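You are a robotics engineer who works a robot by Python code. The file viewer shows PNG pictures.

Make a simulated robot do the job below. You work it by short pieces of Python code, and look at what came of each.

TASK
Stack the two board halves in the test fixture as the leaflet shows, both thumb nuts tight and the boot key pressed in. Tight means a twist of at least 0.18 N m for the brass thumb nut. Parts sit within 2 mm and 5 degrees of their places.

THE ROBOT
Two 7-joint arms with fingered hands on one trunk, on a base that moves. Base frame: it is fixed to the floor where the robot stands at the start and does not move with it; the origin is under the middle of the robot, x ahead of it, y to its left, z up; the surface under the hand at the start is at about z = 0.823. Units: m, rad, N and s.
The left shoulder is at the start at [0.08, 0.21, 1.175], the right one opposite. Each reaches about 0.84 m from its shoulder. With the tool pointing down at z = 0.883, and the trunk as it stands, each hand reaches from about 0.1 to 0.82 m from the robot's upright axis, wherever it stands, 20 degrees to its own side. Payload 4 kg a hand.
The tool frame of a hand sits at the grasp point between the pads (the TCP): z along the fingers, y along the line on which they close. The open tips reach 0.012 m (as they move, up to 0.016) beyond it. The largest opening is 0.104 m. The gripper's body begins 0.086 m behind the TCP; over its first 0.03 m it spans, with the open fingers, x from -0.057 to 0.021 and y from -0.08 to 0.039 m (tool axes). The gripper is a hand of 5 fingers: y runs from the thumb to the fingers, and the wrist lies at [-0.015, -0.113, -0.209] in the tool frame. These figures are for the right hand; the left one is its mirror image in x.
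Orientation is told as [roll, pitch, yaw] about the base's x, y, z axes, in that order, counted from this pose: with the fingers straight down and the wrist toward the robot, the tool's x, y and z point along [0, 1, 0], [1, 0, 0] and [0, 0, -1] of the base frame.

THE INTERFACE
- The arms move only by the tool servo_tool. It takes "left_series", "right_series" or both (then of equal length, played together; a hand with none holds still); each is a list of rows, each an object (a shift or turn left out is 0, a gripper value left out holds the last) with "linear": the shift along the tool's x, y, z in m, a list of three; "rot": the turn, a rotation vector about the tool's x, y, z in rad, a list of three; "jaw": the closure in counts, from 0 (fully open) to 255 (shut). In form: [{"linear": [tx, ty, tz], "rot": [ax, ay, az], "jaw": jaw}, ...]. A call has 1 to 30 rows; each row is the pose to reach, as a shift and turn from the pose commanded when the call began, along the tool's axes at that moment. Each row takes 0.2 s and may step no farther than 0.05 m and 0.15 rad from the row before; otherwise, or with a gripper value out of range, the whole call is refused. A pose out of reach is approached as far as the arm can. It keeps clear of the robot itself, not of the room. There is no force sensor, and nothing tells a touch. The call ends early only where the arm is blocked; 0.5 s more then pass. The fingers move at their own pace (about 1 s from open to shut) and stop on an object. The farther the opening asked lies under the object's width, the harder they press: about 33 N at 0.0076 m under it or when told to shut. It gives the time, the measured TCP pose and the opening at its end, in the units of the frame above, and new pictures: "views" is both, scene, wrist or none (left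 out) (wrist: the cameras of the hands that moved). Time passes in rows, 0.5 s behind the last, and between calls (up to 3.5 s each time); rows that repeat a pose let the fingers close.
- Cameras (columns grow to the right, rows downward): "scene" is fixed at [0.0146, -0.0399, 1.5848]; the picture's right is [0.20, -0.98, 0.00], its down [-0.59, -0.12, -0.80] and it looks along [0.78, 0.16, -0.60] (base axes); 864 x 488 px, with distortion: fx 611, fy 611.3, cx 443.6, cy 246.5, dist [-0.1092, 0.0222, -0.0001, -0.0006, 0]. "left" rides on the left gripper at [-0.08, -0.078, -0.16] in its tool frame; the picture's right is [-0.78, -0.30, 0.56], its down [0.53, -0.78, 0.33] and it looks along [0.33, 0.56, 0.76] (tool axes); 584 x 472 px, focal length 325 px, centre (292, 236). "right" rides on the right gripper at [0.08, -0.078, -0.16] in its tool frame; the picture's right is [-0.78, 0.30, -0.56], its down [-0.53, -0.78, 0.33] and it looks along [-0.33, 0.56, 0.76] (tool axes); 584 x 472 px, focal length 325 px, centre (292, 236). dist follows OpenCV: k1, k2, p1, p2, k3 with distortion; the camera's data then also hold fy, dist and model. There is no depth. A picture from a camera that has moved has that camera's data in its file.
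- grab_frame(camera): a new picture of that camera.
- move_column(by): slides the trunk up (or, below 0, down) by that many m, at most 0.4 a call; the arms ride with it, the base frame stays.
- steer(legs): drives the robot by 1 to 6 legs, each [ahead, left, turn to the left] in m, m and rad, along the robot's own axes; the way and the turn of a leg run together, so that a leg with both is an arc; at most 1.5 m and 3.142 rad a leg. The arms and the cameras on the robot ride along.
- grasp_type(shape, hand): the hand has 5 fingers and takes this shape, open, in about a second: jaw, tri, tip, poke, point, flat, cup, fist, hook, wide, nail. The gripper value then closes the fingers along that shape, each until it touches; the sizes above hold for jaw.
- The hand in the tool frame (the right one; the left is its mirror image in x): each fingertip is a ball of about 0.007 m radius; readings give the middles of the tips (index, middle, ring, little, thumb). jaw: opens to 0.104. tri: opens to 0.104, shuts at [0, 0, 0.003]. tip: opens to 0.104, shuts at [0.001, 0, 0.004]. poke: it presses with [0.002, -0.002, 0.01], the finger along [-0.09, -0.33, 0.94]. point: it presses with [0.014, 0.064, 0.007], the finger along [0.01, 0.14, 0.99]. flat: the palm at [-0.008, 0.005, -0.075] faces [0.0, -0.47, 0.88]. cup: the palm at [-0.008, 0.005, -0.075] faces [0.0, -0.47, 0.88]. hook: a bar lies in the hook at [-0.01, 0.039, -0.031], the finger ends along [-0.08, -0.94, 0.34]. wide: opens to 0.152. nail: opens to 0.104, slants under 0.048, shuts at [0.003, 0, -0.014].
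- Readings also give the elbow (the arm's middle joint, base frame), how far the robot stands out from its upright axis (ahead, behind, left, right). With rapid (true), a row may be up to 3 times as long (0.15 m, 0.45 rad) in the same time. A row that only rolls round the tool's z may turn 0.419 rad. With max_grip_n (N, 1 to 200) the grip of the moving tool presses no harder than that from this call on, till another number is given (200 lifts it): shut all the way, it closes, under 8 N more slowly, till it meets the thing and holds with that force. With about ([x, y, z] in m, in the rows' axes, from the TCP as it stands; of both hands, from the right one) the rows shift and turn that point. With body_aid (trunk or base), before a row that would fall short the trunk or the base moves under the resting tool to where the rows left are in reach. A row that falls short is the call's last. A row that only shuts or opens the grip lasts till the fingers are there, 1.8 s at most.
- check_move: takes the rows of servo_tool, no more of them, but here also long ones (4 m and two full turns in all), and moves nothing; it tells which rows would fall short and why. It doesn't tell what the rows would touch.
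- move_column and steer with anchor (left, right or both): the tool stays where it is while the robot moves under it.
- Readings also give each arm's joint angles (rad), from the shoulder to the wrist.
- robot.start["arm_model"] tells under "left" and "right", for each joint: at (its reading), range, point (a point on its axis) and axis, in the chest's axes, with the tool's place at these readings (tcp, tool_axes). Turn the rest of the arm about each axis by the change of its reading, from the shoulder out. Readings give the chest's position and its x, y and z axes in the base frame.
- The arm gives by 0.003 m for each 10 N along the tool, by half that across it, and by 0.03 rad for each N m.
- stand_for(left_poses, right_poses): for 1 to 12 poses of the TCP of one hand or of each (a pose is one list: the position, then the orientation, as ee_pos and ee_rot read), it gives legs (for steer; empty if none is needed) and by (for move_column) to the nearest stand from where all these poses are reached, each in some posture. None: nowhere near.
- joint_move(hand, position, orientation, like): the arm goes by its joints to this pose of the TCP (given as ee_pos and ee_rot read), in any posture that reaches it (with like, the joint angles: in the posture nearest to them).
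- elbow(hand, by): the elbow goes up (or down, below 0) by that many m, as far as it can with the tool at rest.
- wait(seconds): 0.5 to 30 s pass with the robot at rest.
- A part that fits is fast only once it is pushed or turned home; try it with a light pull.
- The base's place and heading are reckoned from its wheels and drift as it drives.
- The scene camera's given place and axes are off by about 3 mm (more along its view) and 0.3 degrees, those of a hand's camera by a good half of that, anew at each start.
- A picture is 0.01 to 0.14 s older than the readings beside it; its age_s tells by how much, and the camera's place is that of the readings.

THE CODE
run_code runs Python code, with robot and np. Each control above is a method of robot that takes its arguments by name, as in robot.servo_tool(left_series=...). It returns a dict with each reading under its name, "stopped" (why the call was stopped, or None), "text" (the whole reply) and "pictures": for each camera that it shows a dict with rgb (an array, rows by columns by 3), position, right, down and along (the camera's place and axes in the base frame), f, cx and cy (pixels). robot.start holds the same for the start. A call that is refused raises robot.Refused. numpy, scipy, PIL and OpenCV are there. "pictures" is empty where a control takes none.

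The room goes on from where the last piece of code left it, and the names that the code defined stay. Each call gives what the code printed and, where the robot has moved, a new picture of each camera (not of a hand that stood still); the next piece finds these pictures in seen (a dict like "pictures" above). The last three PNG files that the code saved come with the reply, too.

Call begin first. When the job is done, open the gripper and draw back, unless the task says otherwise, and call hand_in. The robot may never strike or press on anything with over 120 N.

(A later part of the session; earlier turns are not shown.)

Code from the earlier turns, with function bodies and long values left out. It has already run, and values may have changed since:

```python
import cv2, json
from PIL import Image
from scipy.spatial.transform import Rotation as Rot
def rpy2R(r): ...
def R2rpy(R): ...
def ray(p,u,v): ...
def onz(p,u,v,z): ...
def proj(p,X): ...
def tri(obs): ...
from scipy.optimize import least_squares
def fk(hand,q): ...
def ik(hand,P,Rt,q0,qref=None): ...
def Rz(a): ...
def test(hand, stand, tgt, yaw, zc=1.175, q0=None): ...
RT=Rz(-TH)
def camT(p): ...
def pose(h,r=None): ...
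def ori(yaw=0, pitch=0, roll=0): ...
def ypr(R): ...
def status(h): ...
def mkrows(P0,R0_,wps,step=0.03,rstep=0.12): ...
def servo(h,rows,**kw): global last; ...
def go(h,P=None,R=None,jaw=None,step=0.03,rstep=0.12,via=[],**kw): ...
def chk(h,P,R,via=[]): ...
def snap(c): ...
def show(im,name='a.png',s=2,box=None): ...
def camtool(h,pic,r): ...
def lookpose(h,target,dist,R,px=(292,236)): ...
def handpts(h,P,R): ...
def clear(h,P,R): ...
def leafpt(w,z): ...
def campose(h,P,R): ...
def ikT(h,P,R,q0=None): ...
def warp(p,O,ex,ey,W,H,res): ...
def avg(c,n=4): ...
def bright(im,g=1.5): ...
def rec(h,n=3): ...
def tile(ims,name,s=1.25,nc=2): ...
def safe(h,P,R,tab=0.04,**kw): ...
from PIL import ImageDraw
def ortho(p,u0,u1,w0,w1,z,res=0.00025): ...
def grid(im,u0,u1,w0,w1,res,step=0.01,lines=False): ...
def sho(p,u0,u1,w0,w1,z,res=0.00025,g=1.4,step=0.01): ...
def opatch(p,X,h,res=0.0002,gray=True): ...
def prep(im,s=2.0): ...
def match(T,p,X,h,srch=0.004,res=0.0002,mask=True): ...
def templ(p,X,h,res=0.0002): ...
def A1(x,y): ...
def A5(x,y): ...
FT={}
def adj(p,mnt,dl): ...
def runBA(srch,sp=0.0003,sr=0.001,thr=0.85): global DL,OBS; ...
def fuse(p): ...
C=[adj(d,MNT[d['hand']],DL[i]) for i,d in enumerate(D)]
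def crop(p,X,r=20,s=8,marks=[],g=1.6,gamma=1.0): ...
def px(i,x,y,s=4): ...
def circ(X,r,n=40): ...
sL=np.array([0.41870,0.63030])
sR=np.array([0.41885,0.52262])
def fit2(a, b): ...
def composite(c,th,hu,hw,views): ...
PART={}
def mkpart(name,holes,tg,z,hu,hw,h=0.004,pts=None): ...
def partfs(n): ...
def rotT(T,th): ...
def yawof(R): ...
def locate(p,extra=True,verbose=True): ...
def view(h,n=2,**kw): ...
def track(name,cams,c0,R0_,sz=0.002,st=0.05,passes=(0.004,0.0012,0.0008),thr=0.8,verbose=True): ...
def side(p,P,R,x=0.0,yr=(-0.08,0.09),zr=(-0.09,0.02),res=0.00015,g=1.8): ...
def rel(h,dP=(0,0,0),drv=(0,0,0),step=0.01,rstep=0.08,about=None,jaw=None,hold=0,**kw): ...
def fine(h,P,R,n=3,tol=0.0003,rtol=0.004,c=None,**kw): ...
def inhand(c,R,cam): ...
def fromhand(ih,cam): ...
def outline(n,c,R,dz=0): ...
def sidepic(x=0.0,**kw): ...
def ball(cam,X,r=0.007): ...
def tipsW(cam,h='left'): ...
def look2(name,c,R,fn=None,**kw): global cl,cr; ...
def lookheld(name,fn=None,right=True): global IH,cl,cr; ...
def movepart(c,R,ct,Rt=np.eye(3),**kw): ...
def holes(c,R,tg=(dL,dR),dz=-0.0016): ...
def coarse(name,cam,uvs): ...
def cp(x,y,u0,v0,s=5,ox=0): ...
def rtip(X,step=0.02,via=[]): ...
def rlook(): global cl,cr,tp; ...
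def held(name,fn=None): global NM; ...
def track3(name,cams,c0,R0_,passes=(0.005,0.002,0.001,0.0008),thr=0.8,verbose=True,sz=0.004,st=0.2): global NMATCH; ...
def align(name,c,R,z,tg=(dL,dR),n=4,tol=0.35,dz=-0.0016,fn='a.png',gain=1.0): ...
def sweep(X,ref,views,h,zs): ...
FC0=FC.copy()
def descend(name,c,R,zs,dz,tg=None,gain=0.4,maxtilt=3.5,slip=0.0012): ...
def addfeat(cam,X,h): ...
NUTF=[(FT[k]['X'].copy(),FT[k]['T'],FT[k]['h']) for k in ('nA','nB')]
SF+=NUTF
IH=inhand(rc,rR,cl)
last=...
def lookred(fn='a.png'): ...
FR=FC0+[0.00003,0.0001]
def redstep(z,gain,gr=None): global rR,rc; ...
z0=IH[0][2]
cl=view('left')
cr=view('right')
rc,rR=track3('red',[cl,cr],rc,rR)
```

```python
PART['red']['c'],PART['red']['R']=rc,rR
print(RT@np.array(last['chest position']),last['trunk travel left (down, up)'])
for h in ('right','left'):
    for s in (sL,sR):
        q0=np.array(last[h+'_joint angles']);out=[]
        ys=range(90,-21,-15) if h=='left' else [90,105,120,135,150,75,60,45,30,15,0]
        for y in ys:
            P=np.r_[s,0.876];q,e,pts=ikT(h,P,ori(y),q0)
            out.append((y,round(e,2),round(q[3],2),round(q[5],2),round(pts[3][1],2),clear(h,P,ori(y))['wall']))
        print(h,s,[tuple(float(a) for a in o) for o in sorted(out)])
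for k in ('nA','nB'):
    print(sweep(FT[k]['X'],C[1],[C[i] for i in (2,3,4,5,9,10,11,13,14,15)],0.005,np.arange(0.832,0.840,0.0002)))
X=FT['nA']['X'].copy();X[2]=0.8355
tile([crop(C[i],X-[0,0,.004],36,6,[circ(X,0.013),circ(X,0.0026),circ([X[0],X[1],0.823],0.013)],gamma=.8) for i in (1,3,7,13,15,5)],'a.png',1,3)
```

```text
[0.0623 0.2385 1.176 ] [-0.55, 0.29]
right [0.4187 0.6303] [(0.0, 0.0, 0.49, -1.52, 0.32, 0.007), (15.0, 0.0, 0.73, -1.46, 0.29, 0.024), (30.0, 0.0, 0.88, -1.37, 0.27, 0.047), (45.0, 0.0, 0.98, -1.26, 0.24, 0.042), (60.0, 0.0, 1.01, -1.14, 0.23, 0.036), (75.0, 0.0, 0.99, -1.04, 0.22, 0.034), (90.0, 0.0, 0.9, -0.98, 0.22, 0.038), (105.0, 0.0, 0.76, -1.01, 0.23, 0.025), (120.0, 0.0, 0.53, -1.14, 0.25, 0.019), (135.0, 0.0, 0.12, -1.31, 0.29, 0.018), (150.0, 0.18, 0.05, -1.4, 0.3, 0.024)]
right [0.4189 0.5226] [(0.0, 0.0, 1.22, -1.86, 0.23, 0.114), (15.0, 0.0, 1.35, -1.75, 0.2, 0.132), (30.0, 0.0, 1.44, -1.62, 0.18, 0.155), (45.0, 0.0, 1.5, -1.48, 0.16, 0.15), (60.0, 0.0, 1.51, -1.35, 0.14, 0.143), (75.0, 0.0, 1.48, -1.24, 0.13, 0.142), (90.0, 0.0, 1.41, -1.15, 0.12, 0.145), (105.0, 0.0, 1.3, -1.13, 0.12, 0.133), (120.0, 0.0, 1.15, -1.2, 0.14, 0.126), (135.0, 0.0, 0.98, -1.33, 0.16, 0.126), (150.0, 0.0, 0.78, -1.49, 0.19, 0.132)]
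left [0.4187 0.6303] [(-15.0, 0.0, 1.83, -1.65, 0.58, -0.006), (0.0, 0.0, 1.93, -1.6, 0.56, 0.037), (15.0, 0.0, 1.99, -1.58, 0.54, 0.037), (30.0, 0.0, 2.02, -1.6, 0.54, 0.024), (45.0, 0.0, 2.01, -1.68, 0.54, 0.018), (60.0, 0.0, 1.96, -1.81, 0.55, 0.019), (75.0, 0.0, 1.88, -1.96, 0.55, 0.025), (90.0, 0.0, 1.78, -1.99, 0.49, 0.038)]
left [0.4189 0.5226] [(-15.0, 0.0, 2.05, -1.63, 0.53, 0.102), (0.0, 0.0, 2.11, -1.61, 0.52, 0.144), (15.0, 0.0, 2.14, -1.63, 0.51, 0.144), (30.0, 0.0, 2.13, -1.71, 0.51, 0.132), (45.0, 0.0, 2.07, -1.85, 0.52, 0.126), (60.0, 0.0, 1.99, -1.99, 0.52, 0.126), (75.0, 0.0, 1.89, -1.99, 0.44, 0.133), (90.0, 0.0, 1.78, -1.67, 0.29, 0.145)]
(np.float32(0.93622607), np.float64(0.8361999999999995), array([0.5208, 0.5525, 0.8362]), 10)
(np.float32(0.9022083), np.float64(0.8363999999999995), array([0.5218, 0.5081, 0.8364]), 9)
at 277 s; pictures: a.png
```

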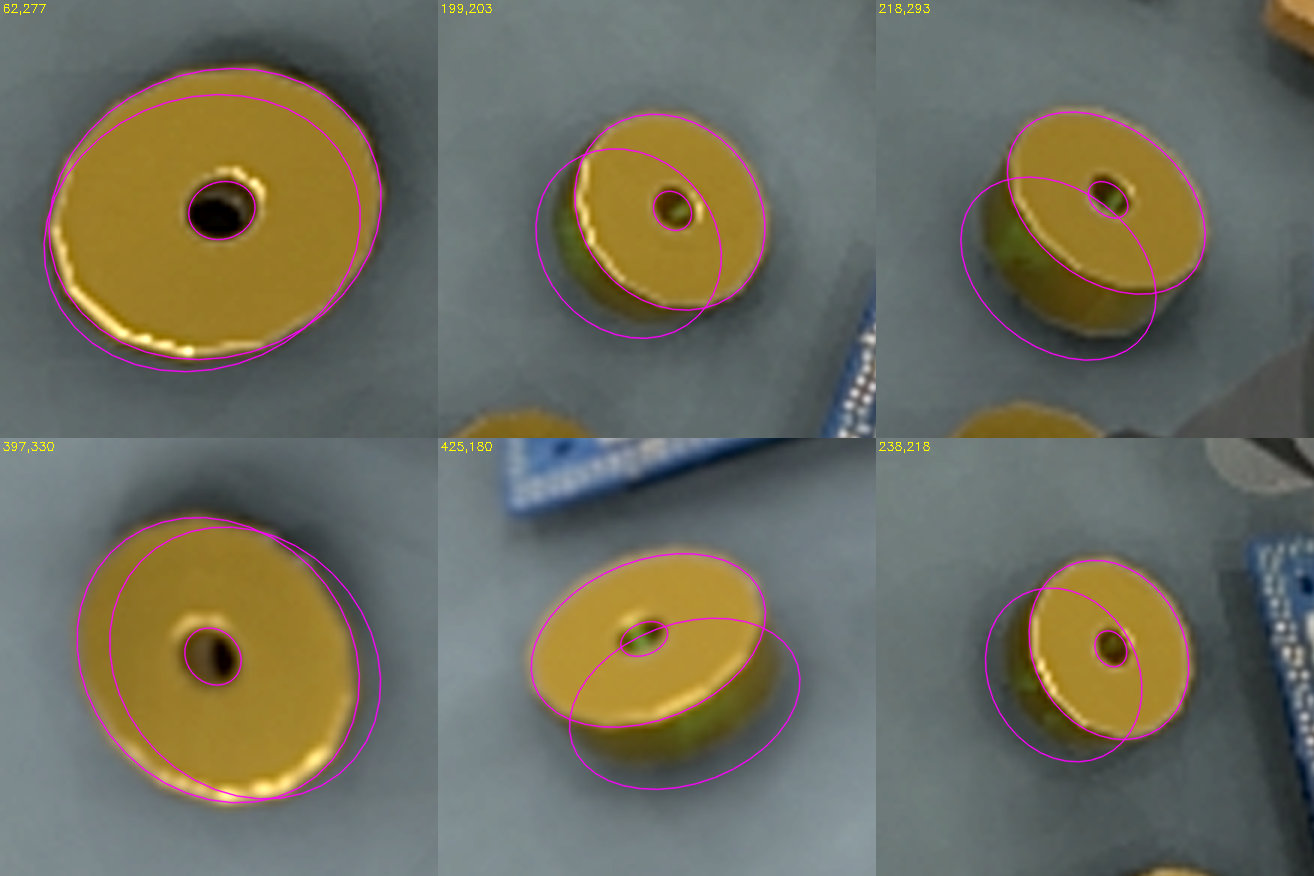

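```python
onmat=['red']
for P,R in [([0.29,0.625,0.835],ori(5,-20)),([0.29,0.62,0.85],ori(5,-15)),([0.28,0.62,0.83],ori(0,-15))]:
    P=np.array(P);q,e,pts=ikT('left',P,R);cp_=campose('left',P,R)
    print(np.round(q,2),round(e,3),'elbow',pts[3],'wrist',pts[5],'cam',cp_['position'],proj(cp_,[np.r_[sL,.87],np.r_[sR,.87],[.52,.55,.83]]).round().tolist(),handpts('left',P,R)[:,0].max())
    print(chk('left',P,R,via=[([0.30,0.61,0.92],R)])[:200])
```

```text
[ 1.21 -0.34 -0.13  2.16  0.91 -1.5  -1.22] 0.0 elbow [0.0636 0.3424 0.9002] wrist [0.1112 0.6245 0.9927] cam [0.17   0.5341 0.9589] [[263.0, 156.0], [377.0, 68.0], [351.0, 92.0]] 0.36511228670663304
every row is in reach
left fingertips at the last pose, as now bent (base frame): [[0.657, 0.238, 0.843], [0.668, 0.251, 0.843], [0.629, 0.301, 0.885], [0.634, 0.312, 0.89], [0.609, 0.285, 0.819]]
[ 1.18 -0.29 -0.18  2.23  0.78 -1.55 -1.07] 0.0 elbow [0.0599 0.3568 0.8945] wrist [0.1255 0.6207 1.0227] cam [0.1813 0.5301 0.9845] [[261.0, 164.0], [374.0, 79.0], [344.0, 92.0]] 0.36613442742193336
every row is in reach
left fingertips at the last pose, as now bent (base frame): [[0.654, 0.234, 0.855], [0.665, 0.247, 0.855], [0.63, 0.295, 0.902], [0.634, 0.305, 0.907], [0.605, 0.283, 0.837]]
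[ 1.21 -0.28 -0.15  2.15  0.84 -1.61 -1.21] 0.0 elbow [0.0642 0.3599 0.8932] wrist [0.1162 0.6351 1.0027] cam [0.1638 0.5399 0.9645] [[235.0, 151.0], [340.0, 59.0], [315.0, 84.0]] 0.3543255206415188
every row is in reach
left fingertips at the last pose, as now bent (base frame): [[0.645, 0.239, 0.835], [0.657, 0.251, 0.835], [0.625, 0.301, 0.882], [0.631, 0.311, 0.887], [0.599, 0.292, 0.817]]
at 277 s; pictures: scene
```

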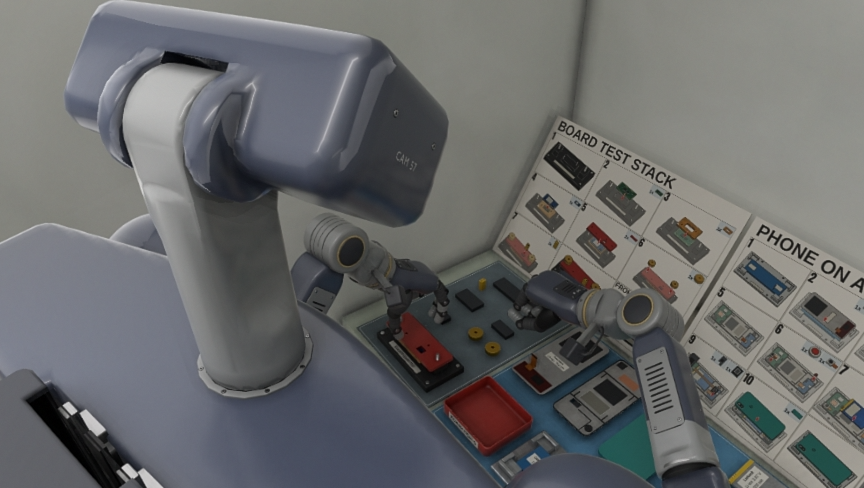

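```python
go('left',[0.36,0.61,0.915],ori(3,-10));status('left')
last=robot.grasp_type(shape='fist',hand='left')
LOBS=(np.array([0.285,0.622,0.85]),ori(4,-15))
go('left',*LOBS,via=[([0.295,0.62,0.90],ori(4,-15))],step=0.02);status('left');print(last['stands out'])
safe('right',[0.52,0.52,0.90],ori(45),tab=0.03)
last=robot.grasp_type(shape='tri',hand='right')
servo('right',[{'jaw':165}]*2,max_grip_n=10);print(last['right_finger_gap'],last['right_fingertips'])
cl=view('left');cr=view('right')
tile([bright(cl['rgb']),bright(cr['rgb'])],'a.png',1.3)
```

```text
left P [0.3597 0.6097 0.9151] ypr [  2.75 -10.43   0.29] gap 0.0574 elbow [0.063 0.474 0.877] q [ 1.12  0.1  -0.59  2.27  0.59 -1.65 -0.5 ] t 277.9 stopped None
left P [0.2865 0.6226 0.8494] ypr [  4.36 -14.73  -0.29] gap 0.0 elbow [0.078 0.357 0.894] q [ 1.38 -0.29 -0.32  2.23  0.78 -1.63 -1.13] t 281.4 stopped None
[0.594, 0.27, 0.407, 0.379]
right P [0.5201 0.5209 0.9004] ypr [44.98  0.    0.  ] gap 0.0001 elbow [0.45  0.138 1.029] q [-0.08  1.09 -1.15  1.32  0.56 -1.32  0.73] t 283.7 stopped None
0.036 [[0.0093, 0.0265, 0.0039], [-0.0099, 0.025, 0.0047], [-0.0246, -0.0071, -0.0553], [-0.036, -0.0086, -0.062], [0.0, -0.0258, 0.0031]]
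 loc left n 12 med err 0.19 TCPv [286.2 622.8 849.8] [  4.26 -14.76  -0.23] read [286.3 623.  849.6]
 loc right n 11 med err 0.15 TCPv [520.3 520.4 900.4] [45.14 -0.03 -0.13] read [520.2 520.9 900.3]
at 287 s; pictures: scene, right, left, a.png
```

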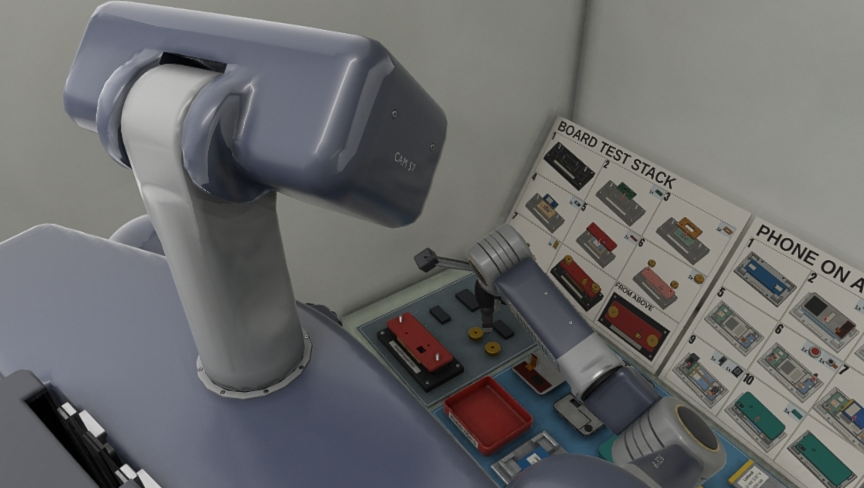

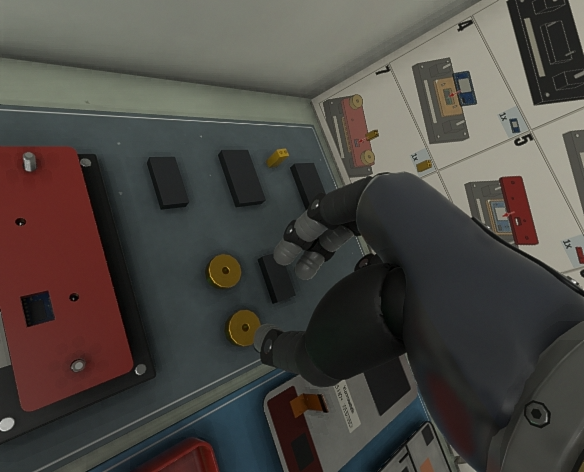

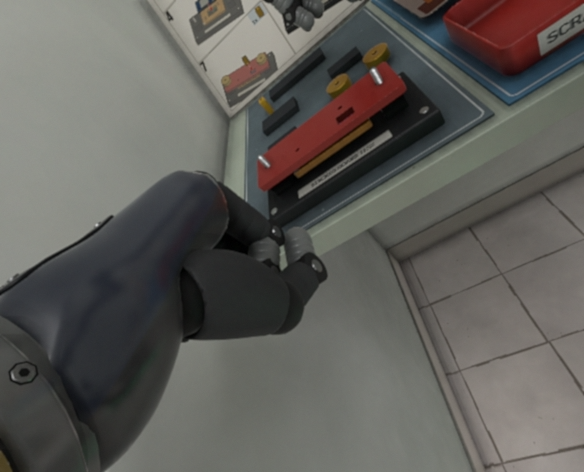

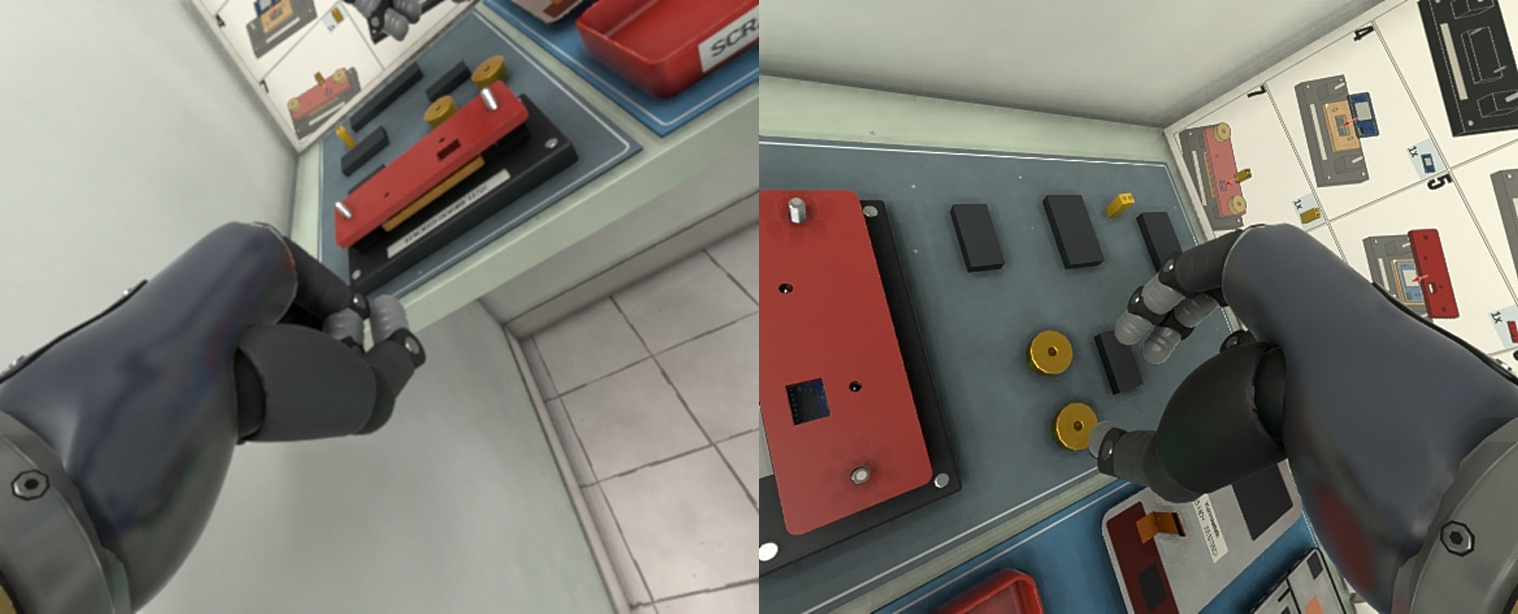

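```python
from scipy.ndimage import map_coordinates
NR,NZ0,NZ1=0.0129,0.0003,0.0088
def nutsil(cam,c,ax,r,z1,N=72):
    e1=np.cross([0,1,0],ax);e1/=np.linalg.norm(e1);e2=np.cross(ax,e1);a=np.linspace(0,2*np.pi,N,endpoint=False)
    rad=np.cos(a)[:,None]*e1+np.sin(a)[:,None]*e2
    return rad
def nutfit(cams,c0,ax0=(0,0,1),sp=(0.003,0.003,0.003),st=0.03,free=False,verbose=True,it=4):
    c0=np.array(c0,float);ax0=np.array(ax0,float);x=np.zeros(7)
    a=np.linspace(0,2*np.pi,96,endpoint=False)
    def geo(x):
        ax=ax0+[x[3],x[4],0];ax/=np.linalg.norm(ax);e1=np.cross([0,1,0],ax);e1/=np.linalg.norm(e1);e2=np.cross(ax,e1)
        return c0+x[:3],ax,np.cos(a)[:,None]*e1+np.sin(a)[:,None]*e2,NR+x[5],NZ1+x[6]
    for k in range(it):
        c,ax,rad,r,z1=geo(x);E=[];W=5 if k==0 else 2.5
        for cam in cams:
            im=cam['rgb'].astype(float);b=im[...,1]-im[...,2]
            facing=((cam['position']-(c+rad*r))*rad).sum(1)>0
            def pts(x,facing=facing):
                c,ax,rad,r,z1=geo(x);return c+rad*r-ax*np.where(facing,z1,NZ0)[:,None]
            X=pts(x);uv=proj(cam,X);t=proj(cam,X+np.cross(ax,rad)*1e-4)-uv;n=np.stack([t[:,1],-t[:,0]],1);n/=np.linalg.norm(n,axis=1)[:,None]
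            n*=np.sign(((uv-proj(cam,c-ax*z1/2))*n).sum(1))[:,None]
            s=np.arange(-W-2,W+2.01,0.25);Q=uv[:,None]+n[:,None]*s[None,:,None]
            v=map_coordinates(b,[Q[...,1],Q[...,0]],order=1);g=-np.gradient(cv2.GaussianBlur(v,(0,1),2),axis=1)
            j=g[:,8:-8].argmax(1)+8;ii=np.arange(len(a));ok=(g[ii,j]>1.2)&(j>8)&(j<len(s)-9)&(v[ii,np.minimum(j+8,len(s)-1)]<0.45*v[ii,j-8])
            d=0.5*(g[ii,j-1]-g[ii,j+1])/(g[ii,j-1]-2*g[ii,j]+g[ii,j+1]-1e-9)
            E.append((cam,pts,ok,uv+n*(s[j]+d*.25)[:,None],n))
        def err(x): return np.concatenate([((proj(cam,pts(x))-q)*n).sum(1)[ok] for cam,pts,ok,q,n in E])
        def f(x):
            e=err(x)/(0.5 if k<2 else 0.25);return np.r_[e/np.sqrt(1+e*e)*0.6 if k>0 else e/(1+e*e)**.25*.6,x/np.r_[sp,st,st,[1e-3 if free else 1e-6]*2]]
        r_=least_squares(f,x,x_scale=.001);x=r_.x
    c,ax,rad,r,z1=geo(x)
    if verbose: print('  nut n',[int(e[2].sum()) for e in E],'med %.2f'%np.median(np.abs(np.r_[err(x),0])),'c',np.round(c*1000,2),'tilt',np.round(np.degrees(ax[:2]),1),*(('r,h',round(r*1000,2),round(z1*1000,2)) if free else ()))
    return c,ax
def nutdraw(c,ax):
    e1=np.cross([0,1,0],ax);e1/=np.linalg.norm(e1);e2=np.cross(ax,e1);a=np.linspace(0,2*np.pi,49)[:,None];rad=np.cos(a)*e1+np.sin(a)*e2
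    return [c+rad*NR,c+rad*0.0026,c+rad*NR-ax*NZ1]
nA=np.array([0.5208,0.5525,0.8362]);nB=np.array([0.5218,0.5081,0.8362])
for n_ in (nA,nB):
    nutfit([C[i] for i in (1,2,3,4,5,9,10,15)],n_,free=True,sp=(.003,.003,1e-5))
nutfit([cr],nA,sp=(.003,.003,.003),st=0.003);nutfit([cr,cl],nB,st=0.003)
```

```text
nut n [96, 92, 87, 86, 92, 93, 96, 73] med 0.13 c [520.84 552.67 836.2 ] tilt [-0.3  0.7] r,h 12.72 1.55
  nut n [96, 95, 95, 85, 91, 91, 96, 73] med 0.15 c [522.07 508.11 836.2 ] tilt [-0.1 -0.2] r,h 12.71 1.7
  nut n [70] med 0.09 c [522.53 553.2  832.94] tilt [-0.  0.]
  nut n [58, 88] med 0.24 c [526.14 507.84 834.58] tilt [0. 0.]
at 287 s; pictures: none, as the robot has not moved
```

```python
NR,NZ1=0.01272,0.0012
nA,_=nutfit([C[i] for i in (1,2,3,4,5,9,10,15)],nA,free=True,st=0.001)
nB,_=nutfit([C[i] for i in (1,2,3,4,5,9,10,15)],nB,free=True,st=0.001)
for c_ in (C[2],C[3],C[5],cr): nutfit([c_],nA,st=0.003)
nutfit([cr,cl],nB,st=0.003)
def nutdraw(c,ax):
    e1=np.cross([0,1,0],ax);e1/=np.linalg.norm(e1);e2=np.cross(ax,e1);a=np.linspace(0,2*np.pi,49)[:,None];rad=np.cos(a)*e1+np.sin(a)*e2
    return [c+rad*NR,c+rad*0.0026]
Rn=ori(45,-1.3);NOFF=np.array([0,0.0016,0])
Pn=np.r_[nA[:2],0]-Rn@NOFF
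servo('right',[{'jaw':168}]*2)
cr=fine('right',[Pn[0],Pn[1],0.856],Rn,n=1,c=cr,step=0.012)
cr=fine('right',[Pn[0],Pn[1],0.8525],Rn,n=1,c=cr,step=0.004)
cl=view('left');print(tipsW(cr,'right'))
tile([crop(cr,nA,60,5,nutdraw(nA,np.array([0,0,1.])),gamma=.8),crop(cl,nA,37,8,nutdraw(nA,np.array([0,0,1.])),gamma=.8)],'a.png',1)
```

```text
nut n [96, 92, 87, 87, 92, 94, 96, 73] med 0.13 c [520.81 552.62 836.21] tilt [-0.  0.] r,h 12.75 1.22
  nut n [96, 95, 95, 87, 91, 92, 96, 73] med 0.15 c [521.96 508.1  836.28] tilt [-0. -0.] r,h 12.76 1.32
  nut n [92] med 0.11 c [520.54 552.52 836.83] tilt [-0. -0.]
  nut n [87] med 0.09 c [520.86 552.81 836.03] tilt [-0.  0.]
  nut n [91] med 0.09 c [520.84 552.56 836.38] tilt [-0.  0.]
  nut n [92] med 0.10 c [520.39 552.62 836.94] tilt [-0.  0.]
  nut n [81, 68] med 0.11 c [521.85 508.28 836.39] tilt [-0. -0.]
 loc right n 9 med err 0.18 TCPv [521.3 550.9 855. ] [45.21 -1.15  0.07] read [520.  550.1 855.4]
 loc right n 9 med err 0.14 TCPv [520.5 551.2 853. ] [44.76 -1.49  0.11] read [520.3 551.7 853.3]
 loc left n 12 med err 0.27 TCPv [286.1 622.8 849.8] [  4.31 -14.78  -0.21] read [286.2 623.1 849.6]
[[532.1268 575.1414 848.6328]
 [545.2887 561.8571 848.897 ]
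 [502.2291 533.0998 849.197 ]]
at 290 s; pictures: scene, right, a.png
```

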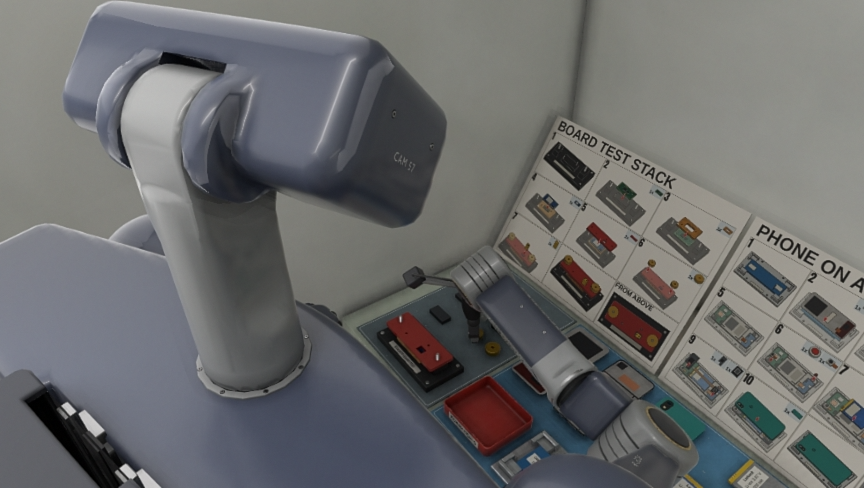

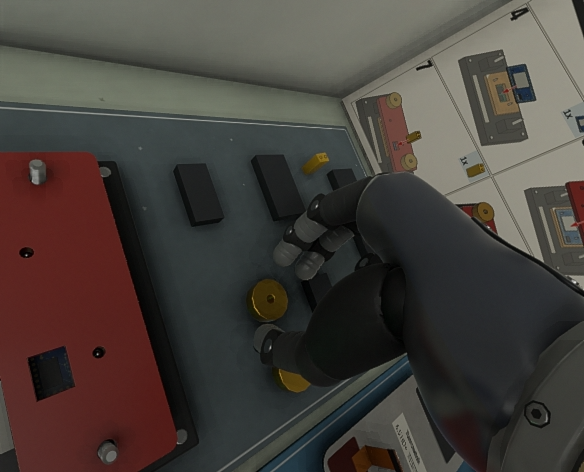

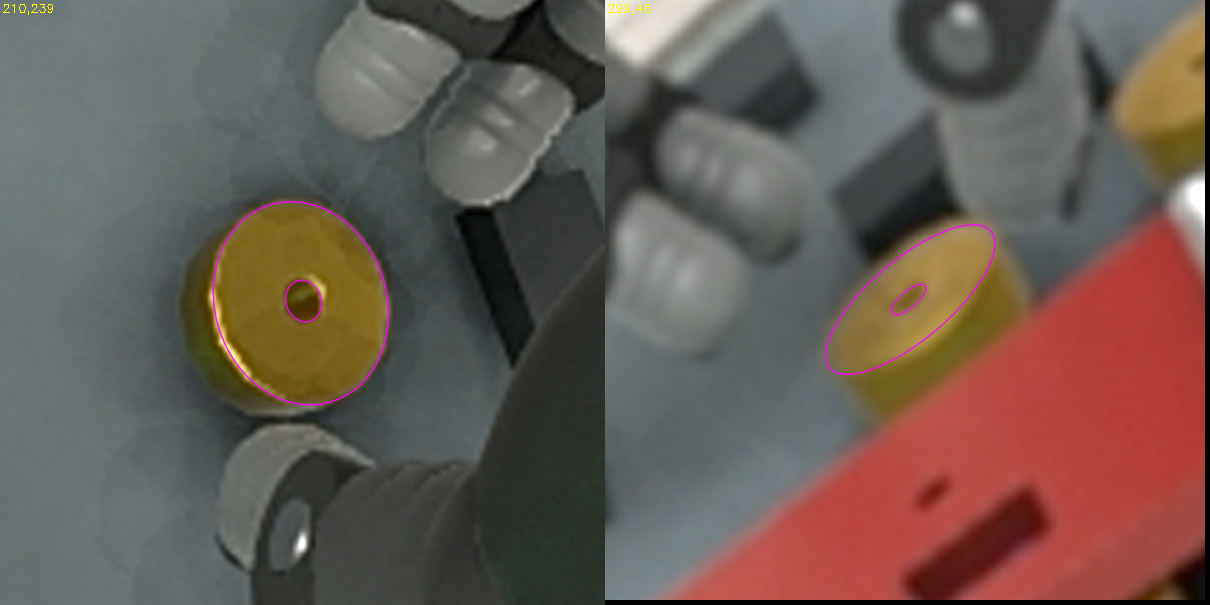

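```python
SF=[s for s in SF if not any(s is n for n in NUTF)]
cr=fine('right',[Pn[0],Pn[1],0.8395],Rn,n=1,c=cr,step=0.004)
cr=fine('right',[Pn[0],Pn[1],0.8365],Rn,n=2,c=cr,step=0.004,tol=0.0007,rtol=0.008)
servo('right',[{'jaw':183}]*2)
servo('right',[{'jaw':230}]*2,max_grip_n=10)
cr=view('right');nc,nax=nutfit([cr],nA,sp=(.003,.003,.0003),st=0.01);print(last['right_finger_gap'],tipsW(cr,'right'))
NH=(cr['Rv'].T@(nc-cr['Pv']),cr['Rv'].T@nax);print(NH)
def looknut(fn='a.png',left=True,sz=0.0007,st=0.03):
    global cl,cr,NH,nc,nax
    cr=view('right');cams=[cr]
    if left: cl=view('left',verbose=False);cams.append(cl)
    nc,nax=nutfit(cams,cr['Pv']+cr['Rv']@NH[0],cr['Rv']@NH[1],sp=(.002,.002,sz),st=st)
    NH=(cr['Rv'].T@(nc-cr['Pv']),cr['Rv'].T@nax);print('   in hand',np.round(NH[0]*1000,2),np.round(np.degrees(NH[1][:2]),1),'gap',last['right_finger_gap'],'t',last['t'])
    if fn: tile([crop(cr,nc,50,6,nutdraw(nc,nax),gamma=.8)]+([crop(cl,nc-[0,0,0.008],37,8,nutdraw(nc,nax),gamma=.8)] if left else []),fn,1)
rel('right',[0,0,0.012],step=0.004);looknut(left=False)
rel('right',[0,0,0.04],step=0.008);looknut('b.png')
```

```text
loc right n 9 med err 0.17 TCPv [518.6 551.5 839.4] [44.78 -1.37  0.1 ] read [518.5 551.9 837.5]
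 loc right n 9 med err 0.13 TCPv [519.3 552.4 835.6] [45.35 -1.3   0.05] read [519.2 552.1 835.6]
 loc right n 9 med err 0.19 TCPv [519.8 550.4 837. ] [44.79 -1.25  0.09] read [519.6 550.2 836.8]
 loc right n 9 med err 0.22 TCPv [519.4 550.5 837.2] [44.81 -1.26  0.11] read [519.1 550.3 837.1]
  nut n [62] med 0.23 c [519.3  552.15 836.24] tilt [-0.1  0.3]
0.0176 [[524.8108 569.2423 832.3562]
 [537.7698 555.0513 832.702 ]
 [507.9218 538.2215 833.9925]]
(array([0.0013, 0.001 , 0.001 ]), array([ 0.0069,  0.0249, -0.9997]))
 loc right n 9 med err 0.18 TCPv [520.4 551.7 848.8] [44.8  -1.27  0.12] read [520.5 551.5 849.8]
  nut n [57] med 0.24 c [519.97 553.67 847.97] tilt [-0.8  1.7]
   in hand [1.7  1.01 0.9 ] [1.8 1.9] gap 0.0175 t 295.0
 loc right n 10 med err 0.15 TCPv [519.4 551.3 889.8] [44.89 -1.22  0.1 ] read [520.6 550.9 890.2]
  nut n [56, 37] med 0.28 c [519.   553.14 888.91] tilt [-1.6  2.7]
   in hand [1.55 0.99 0.93] [3.2 2. ] gap 0.018 t 296.4
at 296 s; pictures: scene, right, a.png, b.png
```

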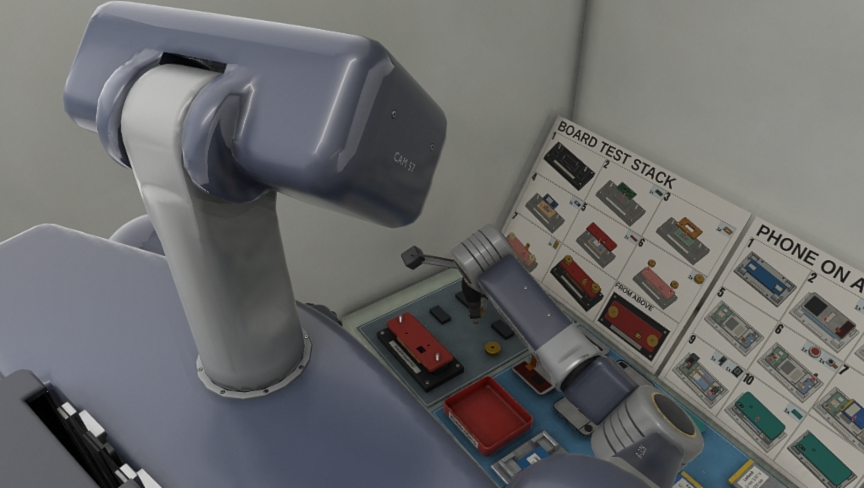

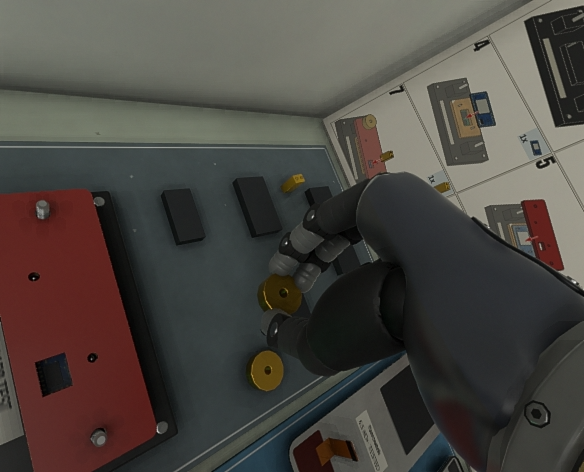

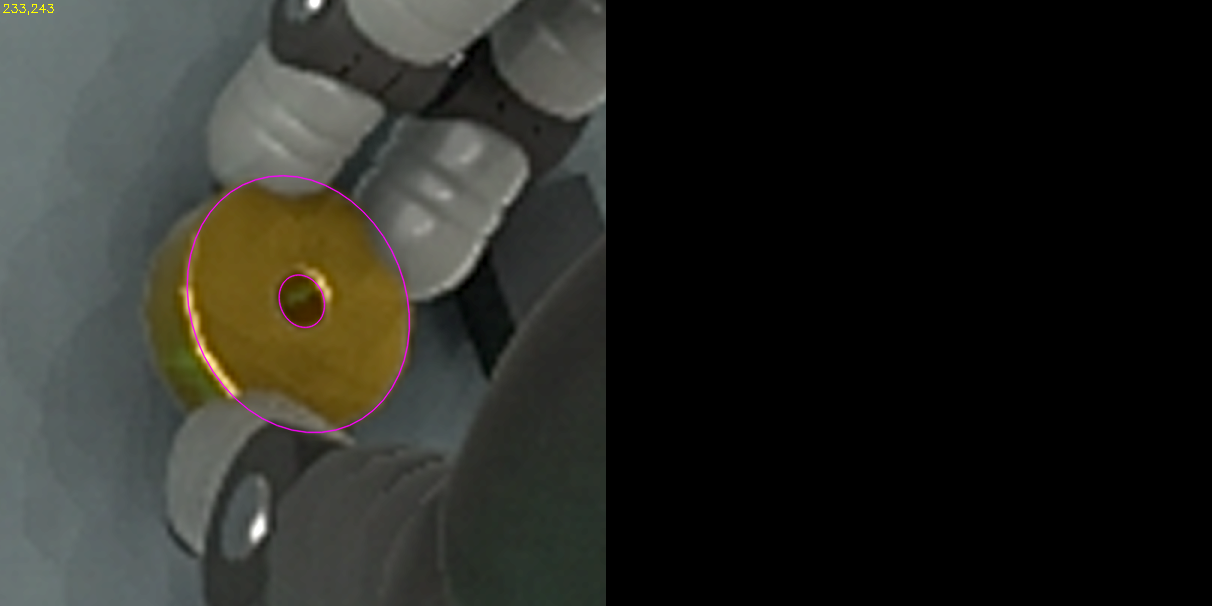

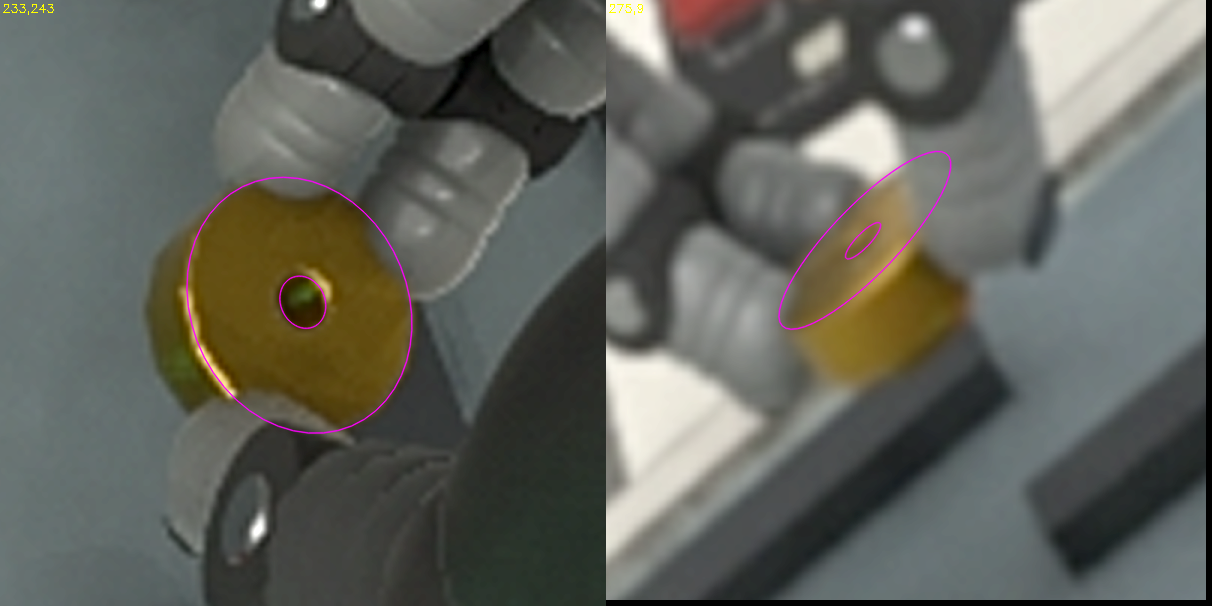

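```python
HR,HZ=0.0027,0.0004
def nutfit(cams,c0,ax0=(0,0,1),sp=(0.003,0.003,0.003),st=0.03,free=False,verbose=True,it=4,hole=True):
    c0=np.array(c0,float);ax0=np.array(ax0,float);x=np.zeros(9)
    def geo(x,N):
        a=np.linspace(0,2*np.pi,N,endpoint=False)
        ax=ax0+[x[3],x[4],0];ax/=np.linalg.norm(ax);e1=np.cross([0,1,0],ax);e1/=np.linalg.norm(e1);e2=np.cross(ax,e1)
        return c0+x[:3],ax,np.cos(a)[:,None]*e1+np.sin(a)[:,None]*e2
    for k in range(it):
        E=[]
        for cam in cams:
            im=cam['rgb'].astype(float);b=im[...,1]-im[...,2]
            for inner in ([0,1] if hole and k>0 and (cam['position']-c0)[2]/np.linalg.norm(cam['position']-c0)>0.6 else [0]):
                N=36 if inner else 96;W=1.5 if inner else (5 if k==0 else 2.5)
                c,ax,rad=geo(x,N);facing=((cam['position']-(c+rad*NR))*rad).sum(1)>0
                def pts(x,facing=facing,inner=inner,N=N):
                    c,ax,rad=geo(x,N)
                    if inner: return c+rad*(HR+x[7])-ax*(HZ+x[8])
                    return c+rad*(NR+x[5])-ax*np.where(facing,NZ1+x[6],NZ0)[:,None]
                X=pts(x);uv=proj(cam,X);t=proj(cam,X+np.cross(ax,rad)*1e-4)-uv;n=np.stack([t[:,1],-t[:,0]],1);n/=np.linalg.norm(n,axis=1)[:,None]
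                n*=np.sign(((uv-proj(cam,c))*n).sum(1))[:,None]*(-1 if inner else 1)
                s=np.arange(-W-2,W+2.01,0.25);Q=uv[:,None]+n[:,None]*s[None,:,None]
                v=map_coordinates(im[...,0] if inner else b,[Q[...,1],Q[...,0]],order=1);g=-np.gradient(cv2.GaussianBlur(v,(0,1),2),axis=1)
                j=g[:,8:-8].argmax(1)+8;ii=np.arange(N);ok=(g[ii,j]>1.2)&(j>8)&(j<len(s)-9)&(v[ii,np.minimum(j+8,len(s)-1)]<(0.8 if inner else 0.45)*v[ii,j-8])
                d=0.5*(g[ii,j-1]-g[ii,j+1])/(g[ii,j-1]-2*g[ii,j]+g[ii,j+1]-1e-9)
                E.append((cam,pts,ok,uv+n*(s[j]+d*.25)[:,None],n))
        def err(x): return np.concatenate([((proj(cam,pts(x))-q)*n).sum(1)[ok] for cam,pts,ok,q,n in E])
        def f(x):
            e=err(x)/(0.5 if k<2 else 0.25);return np.r_[e/np.sqrt(1+e*e)*0.6 if k>0 else e/(1+e*e)**.25*.6,x/np.r_[sp,st,st,[1e-3 if free else 1e-6]*4]]
        x=least_squares(f,x,x_scale=.001).x
    c,ax,rad=geo(x,4)
    if verbose: print('  nut n',[int(e[2].sum()) for e in E],'med %.2f'%np.median(np.abs(np.r_[err(x),0])),'c',np.round(c*1000,2),'tilt',np.round(np.degrees(ax[:2]),1),*(('r,h,hr,hz',(np.array([NR,NZ1,HR,HZ])+x[5:])*1000) if free else ()))
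    return c,ax
for n_ in (nA,nB): nutfit([C[i] for i in (2,3,4,5)],n_,free=True,st=0.001,sp=(.0001,)*3)
Rs=ori(115,-1.3)
go('right',np.r_[sL,0.897]-Rs@np.r_[NH[0][:2],0],Rs,step=0.012,rstep=0.09,via=[([0.48,0.58,0.90],ori(70,-1.3))]);status('right')
looknut()
```

```text
nut n [92, 35, 86, 36, 86, 36, 92, 36] med 0.10 c [520.8  552.6  836.24] tilt [-0.  0.] r,h,hr,hz [12.7329  1.1472  2.636   0.182 ]
  nut n [94, 36, 94, 18, 87, 36, 91, 36] med 0.14 c [521.98 508.08 836.32] tilt [-0.  0.] r,h,hr,hz [12.7578  1.2365  2.6982  0.211 ]
right P [0.4196 0.6301 0.8972] ypr [114.88  -0.92   0.  ] gap 0.0178 elbow [0.415 0.239 1.068] q [-0.44  1.24 -0.98  0.68  1.36 -1.16 -0.79] t 299.8 stopped None
 loc right n 12 med err 0.18 TCPv [419.9 630.2 896.6] [114.85  -0.89   0.03] read [419.6 630.1 897.2]
  nut n [56, 36, 49] med 0.17 c [417.93 630.95 895.03] tilt [-2.5  0.5]
   in hand [1.46 1.47 1.61] [2.1 2.4] gap 0.0178 t 299.8
at 300 s; pictures: scene, right, a.png
```

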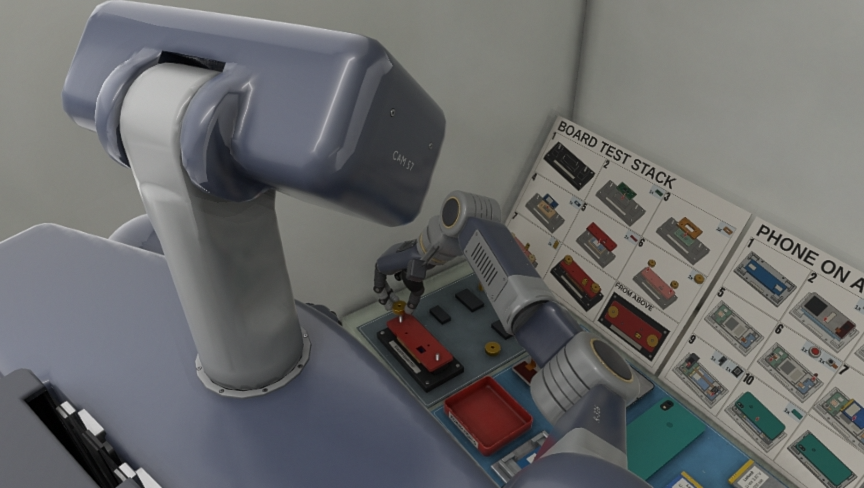

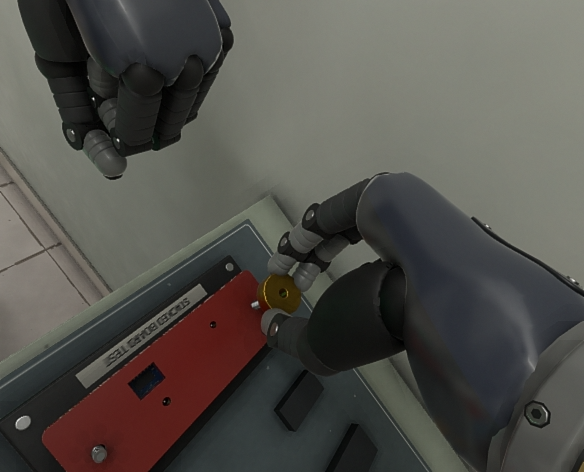

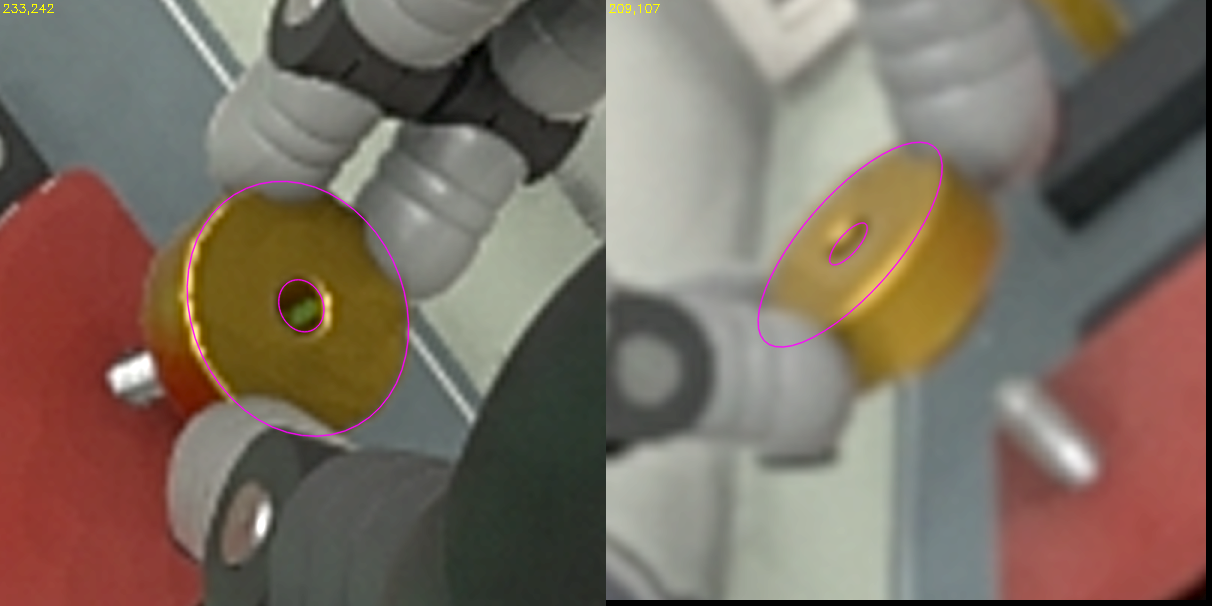

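```python
HR,HZ=0.00266,0.0002
def front(cam,X,half=0.025,zr=(0.852,0.905),res=0.00008,g=1.6):
    d=np.r_[X[:2],0]-np.r_[cam['position'][:2],0];d/=np.linalg.norm(d);ex=np.cross(d,[0,0,1])
    im=warp(cam,np.r_[X[:2],zr[1]]-ex*half,ex,[0,0,-1],int(2*half/res),int((zr[1]-zr[0])/res),res)
    I=Image.fromarray(bright(im,g));dr=ImageDraw.Draw(I)
    for z in np.arange(np.ceil(zr[0]*200),zr[1]*200)/200:
        b=(zr[1]-z)/res;dr.text((2,b-5),'%.0f'%(z*1000),fill=(255,255,0))
        for x in (-.013,0,.013): a=(x+half)/res;dr.line([a-4,b,a+4,b],fill=(0,255,255));dr.line([a,b-4,a,b+4],fill=(0,255,255))
    return np.array(I)
def nutstep(s,z,gain=0.6,gr=0.5,step=0.002,**kw):
    cb=nc-nax*0.011
    rel('right',np.r_[(s-cb[:2])*gain,z-nc[2]],np.cross(nax,[0,0,1])*gr,about=cb,step=step)
    looknut(**kw);cb=nc-nax*0.011;print('   mouth err',np.round((cb[:2]-s)*1000,2))
    return np.linalg.norm(cb[:2]-s)
nutstep(sL,0.888,1.0,0.8)
Image.fromarray(front(cl,sL)).save('b.png')
```

```text
loc right n 12 med err 0.21 TCPv [421.2 630.9 887.9] [114.86  -2.24   1.7 ] read [421.3 631.9 889.2]
  nut n [62, 36, 44] med 0.19 c [419.06 631.94 885.97] tilt [0.  1.5]
   in hand [1.48 1.79 2.04] [1.1 3.6] gap 0.0176 t 301.1
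   mouth err [0.36 1.36]
at 301 s; pictures: scene, right, a.png, b.png
```

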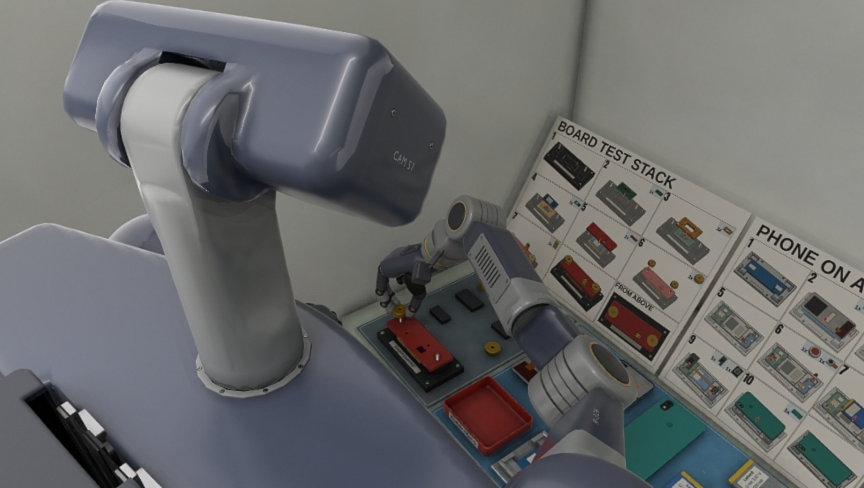

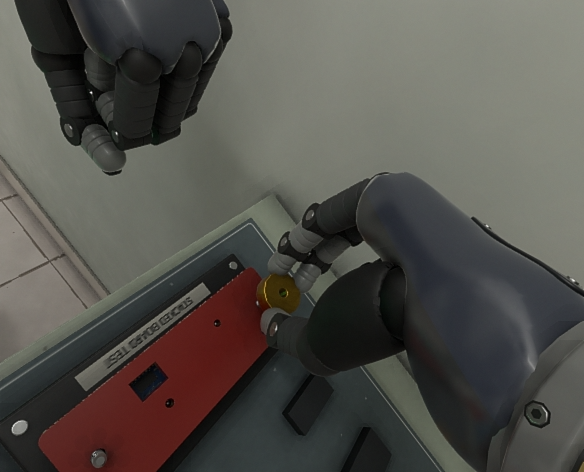

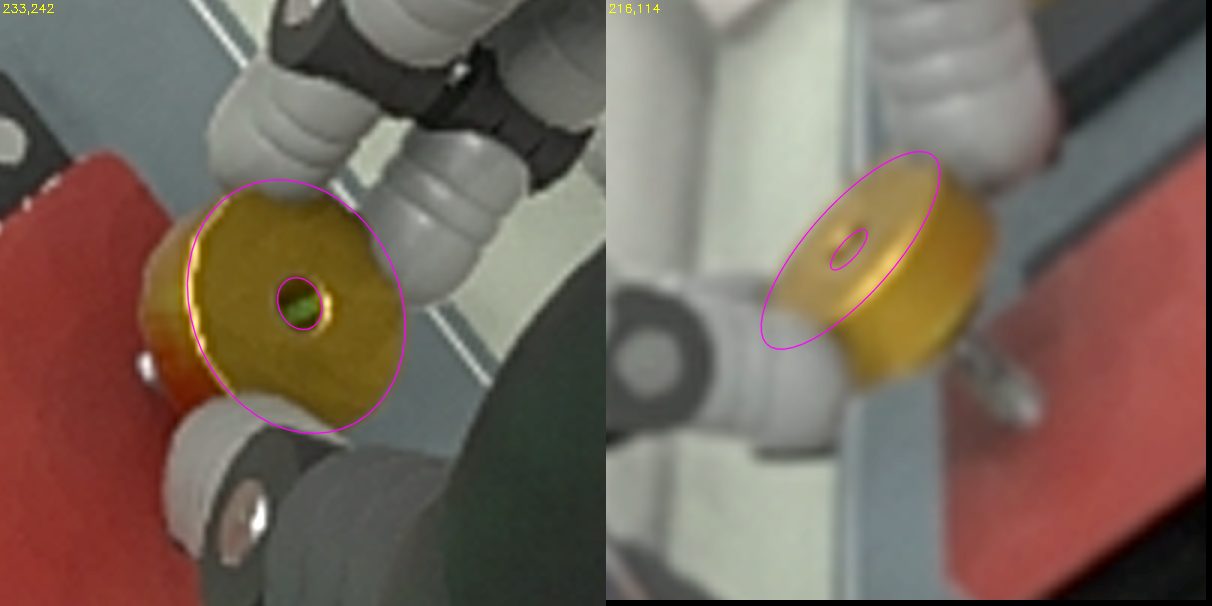

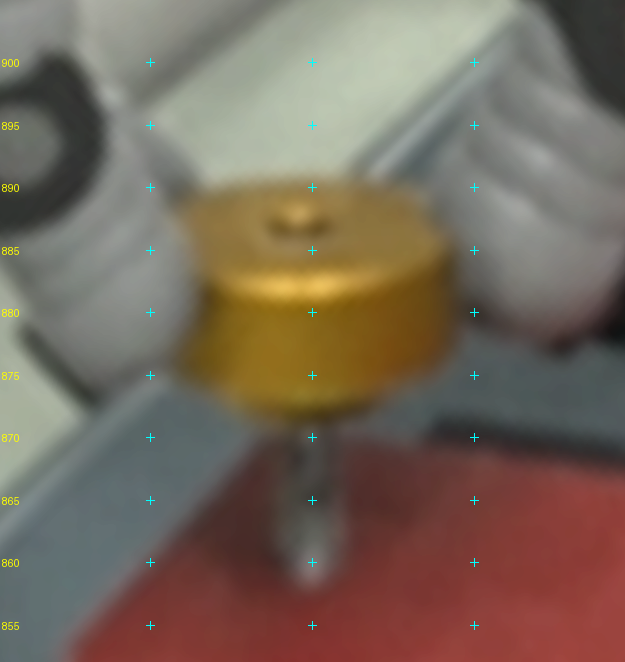

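```python
for i in range(4):
    if nutstep(sL,0.8858,0.7,0.3)<0.00045: break
nutstep(sL,0.8835,0.4,0.2)
nutstep(sL,0.8815,0.4,0.2)
Image.fromarray(front(cl,sL)).save('b.png')
```

```text
loc right n 13 med err 0.14 TCPv [420.4 629.3 888. ] [114.85  -2.4    1.29] read [420.1 628.7 888.5]
  nut n [62, 36, 46] med 0.15 c [418.2  630.34 886.18] tilt [-0.9  2.5]
   in hand [1.55 1.75 1.91] [1.1 5.1] gap 0.0176 t 301.7
   mouth err [-0.32 -0.44]
 loc right n 11 med err 0.23 TCPv [420.3 629.9 887.9] [114.84  -3.5    1.44] read [421.1 630.8 889.1]
  nut n [61, 36, 47] med 0.15 c [418.1  631.14 885.91] tilt [-0.6  1.9]
   in hand [1.43 1.9  2.16] [1.2 5.4] gap 0.0177 t 302.1
   mouth err [-0.49  0.48]
 loc right n 12 med err 0.21 TCPv [420.8 628.8 888.3] [114.84  -4.14   1.3 ] read [419.8 628.4 889.1]
  nut n [61, 36, 45] med 0.16 c [418.7  630.08 886.33] tilt [0.3 1. ]
   in hand [1.28 1.88 2.11] [0.6 5. ] gap 0.018 t 302.7
   mouth err [-0.05 -0.42]
 loc right n 10 med err 0.18 TCPv [421.7 629.4 885. ] [114.92  -4.15   1.31] read [423.1 629.3 885.1]
  nut n [61, 36, 44] med 0.17 c [419.65 630.44 883.41] tilt [0.2 1.2]
   in hand [1.44 1.67 1.77] [0.6 5.2] gap 0.0179 t 303.3
   mouth err [ 0.91 -0.1 ]
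 loc right n 10 med err 0.20 TCPv [421.3 629.3 883.2] [114.86  -4.35   0.89] read [420.8 628.5 883.5]
  nut n [62, 36, 46] med 0.15 c [419.56 630.25 881.35] tilt [-0.1  0.3]
   in hand [1.13 1.47 2.03] [0.8 4.7] gap 0.0176 t 303.8
   mouth err [ 0.89 -0.12]
at 304 s; pictures: scene, right, a.png, b.png
```

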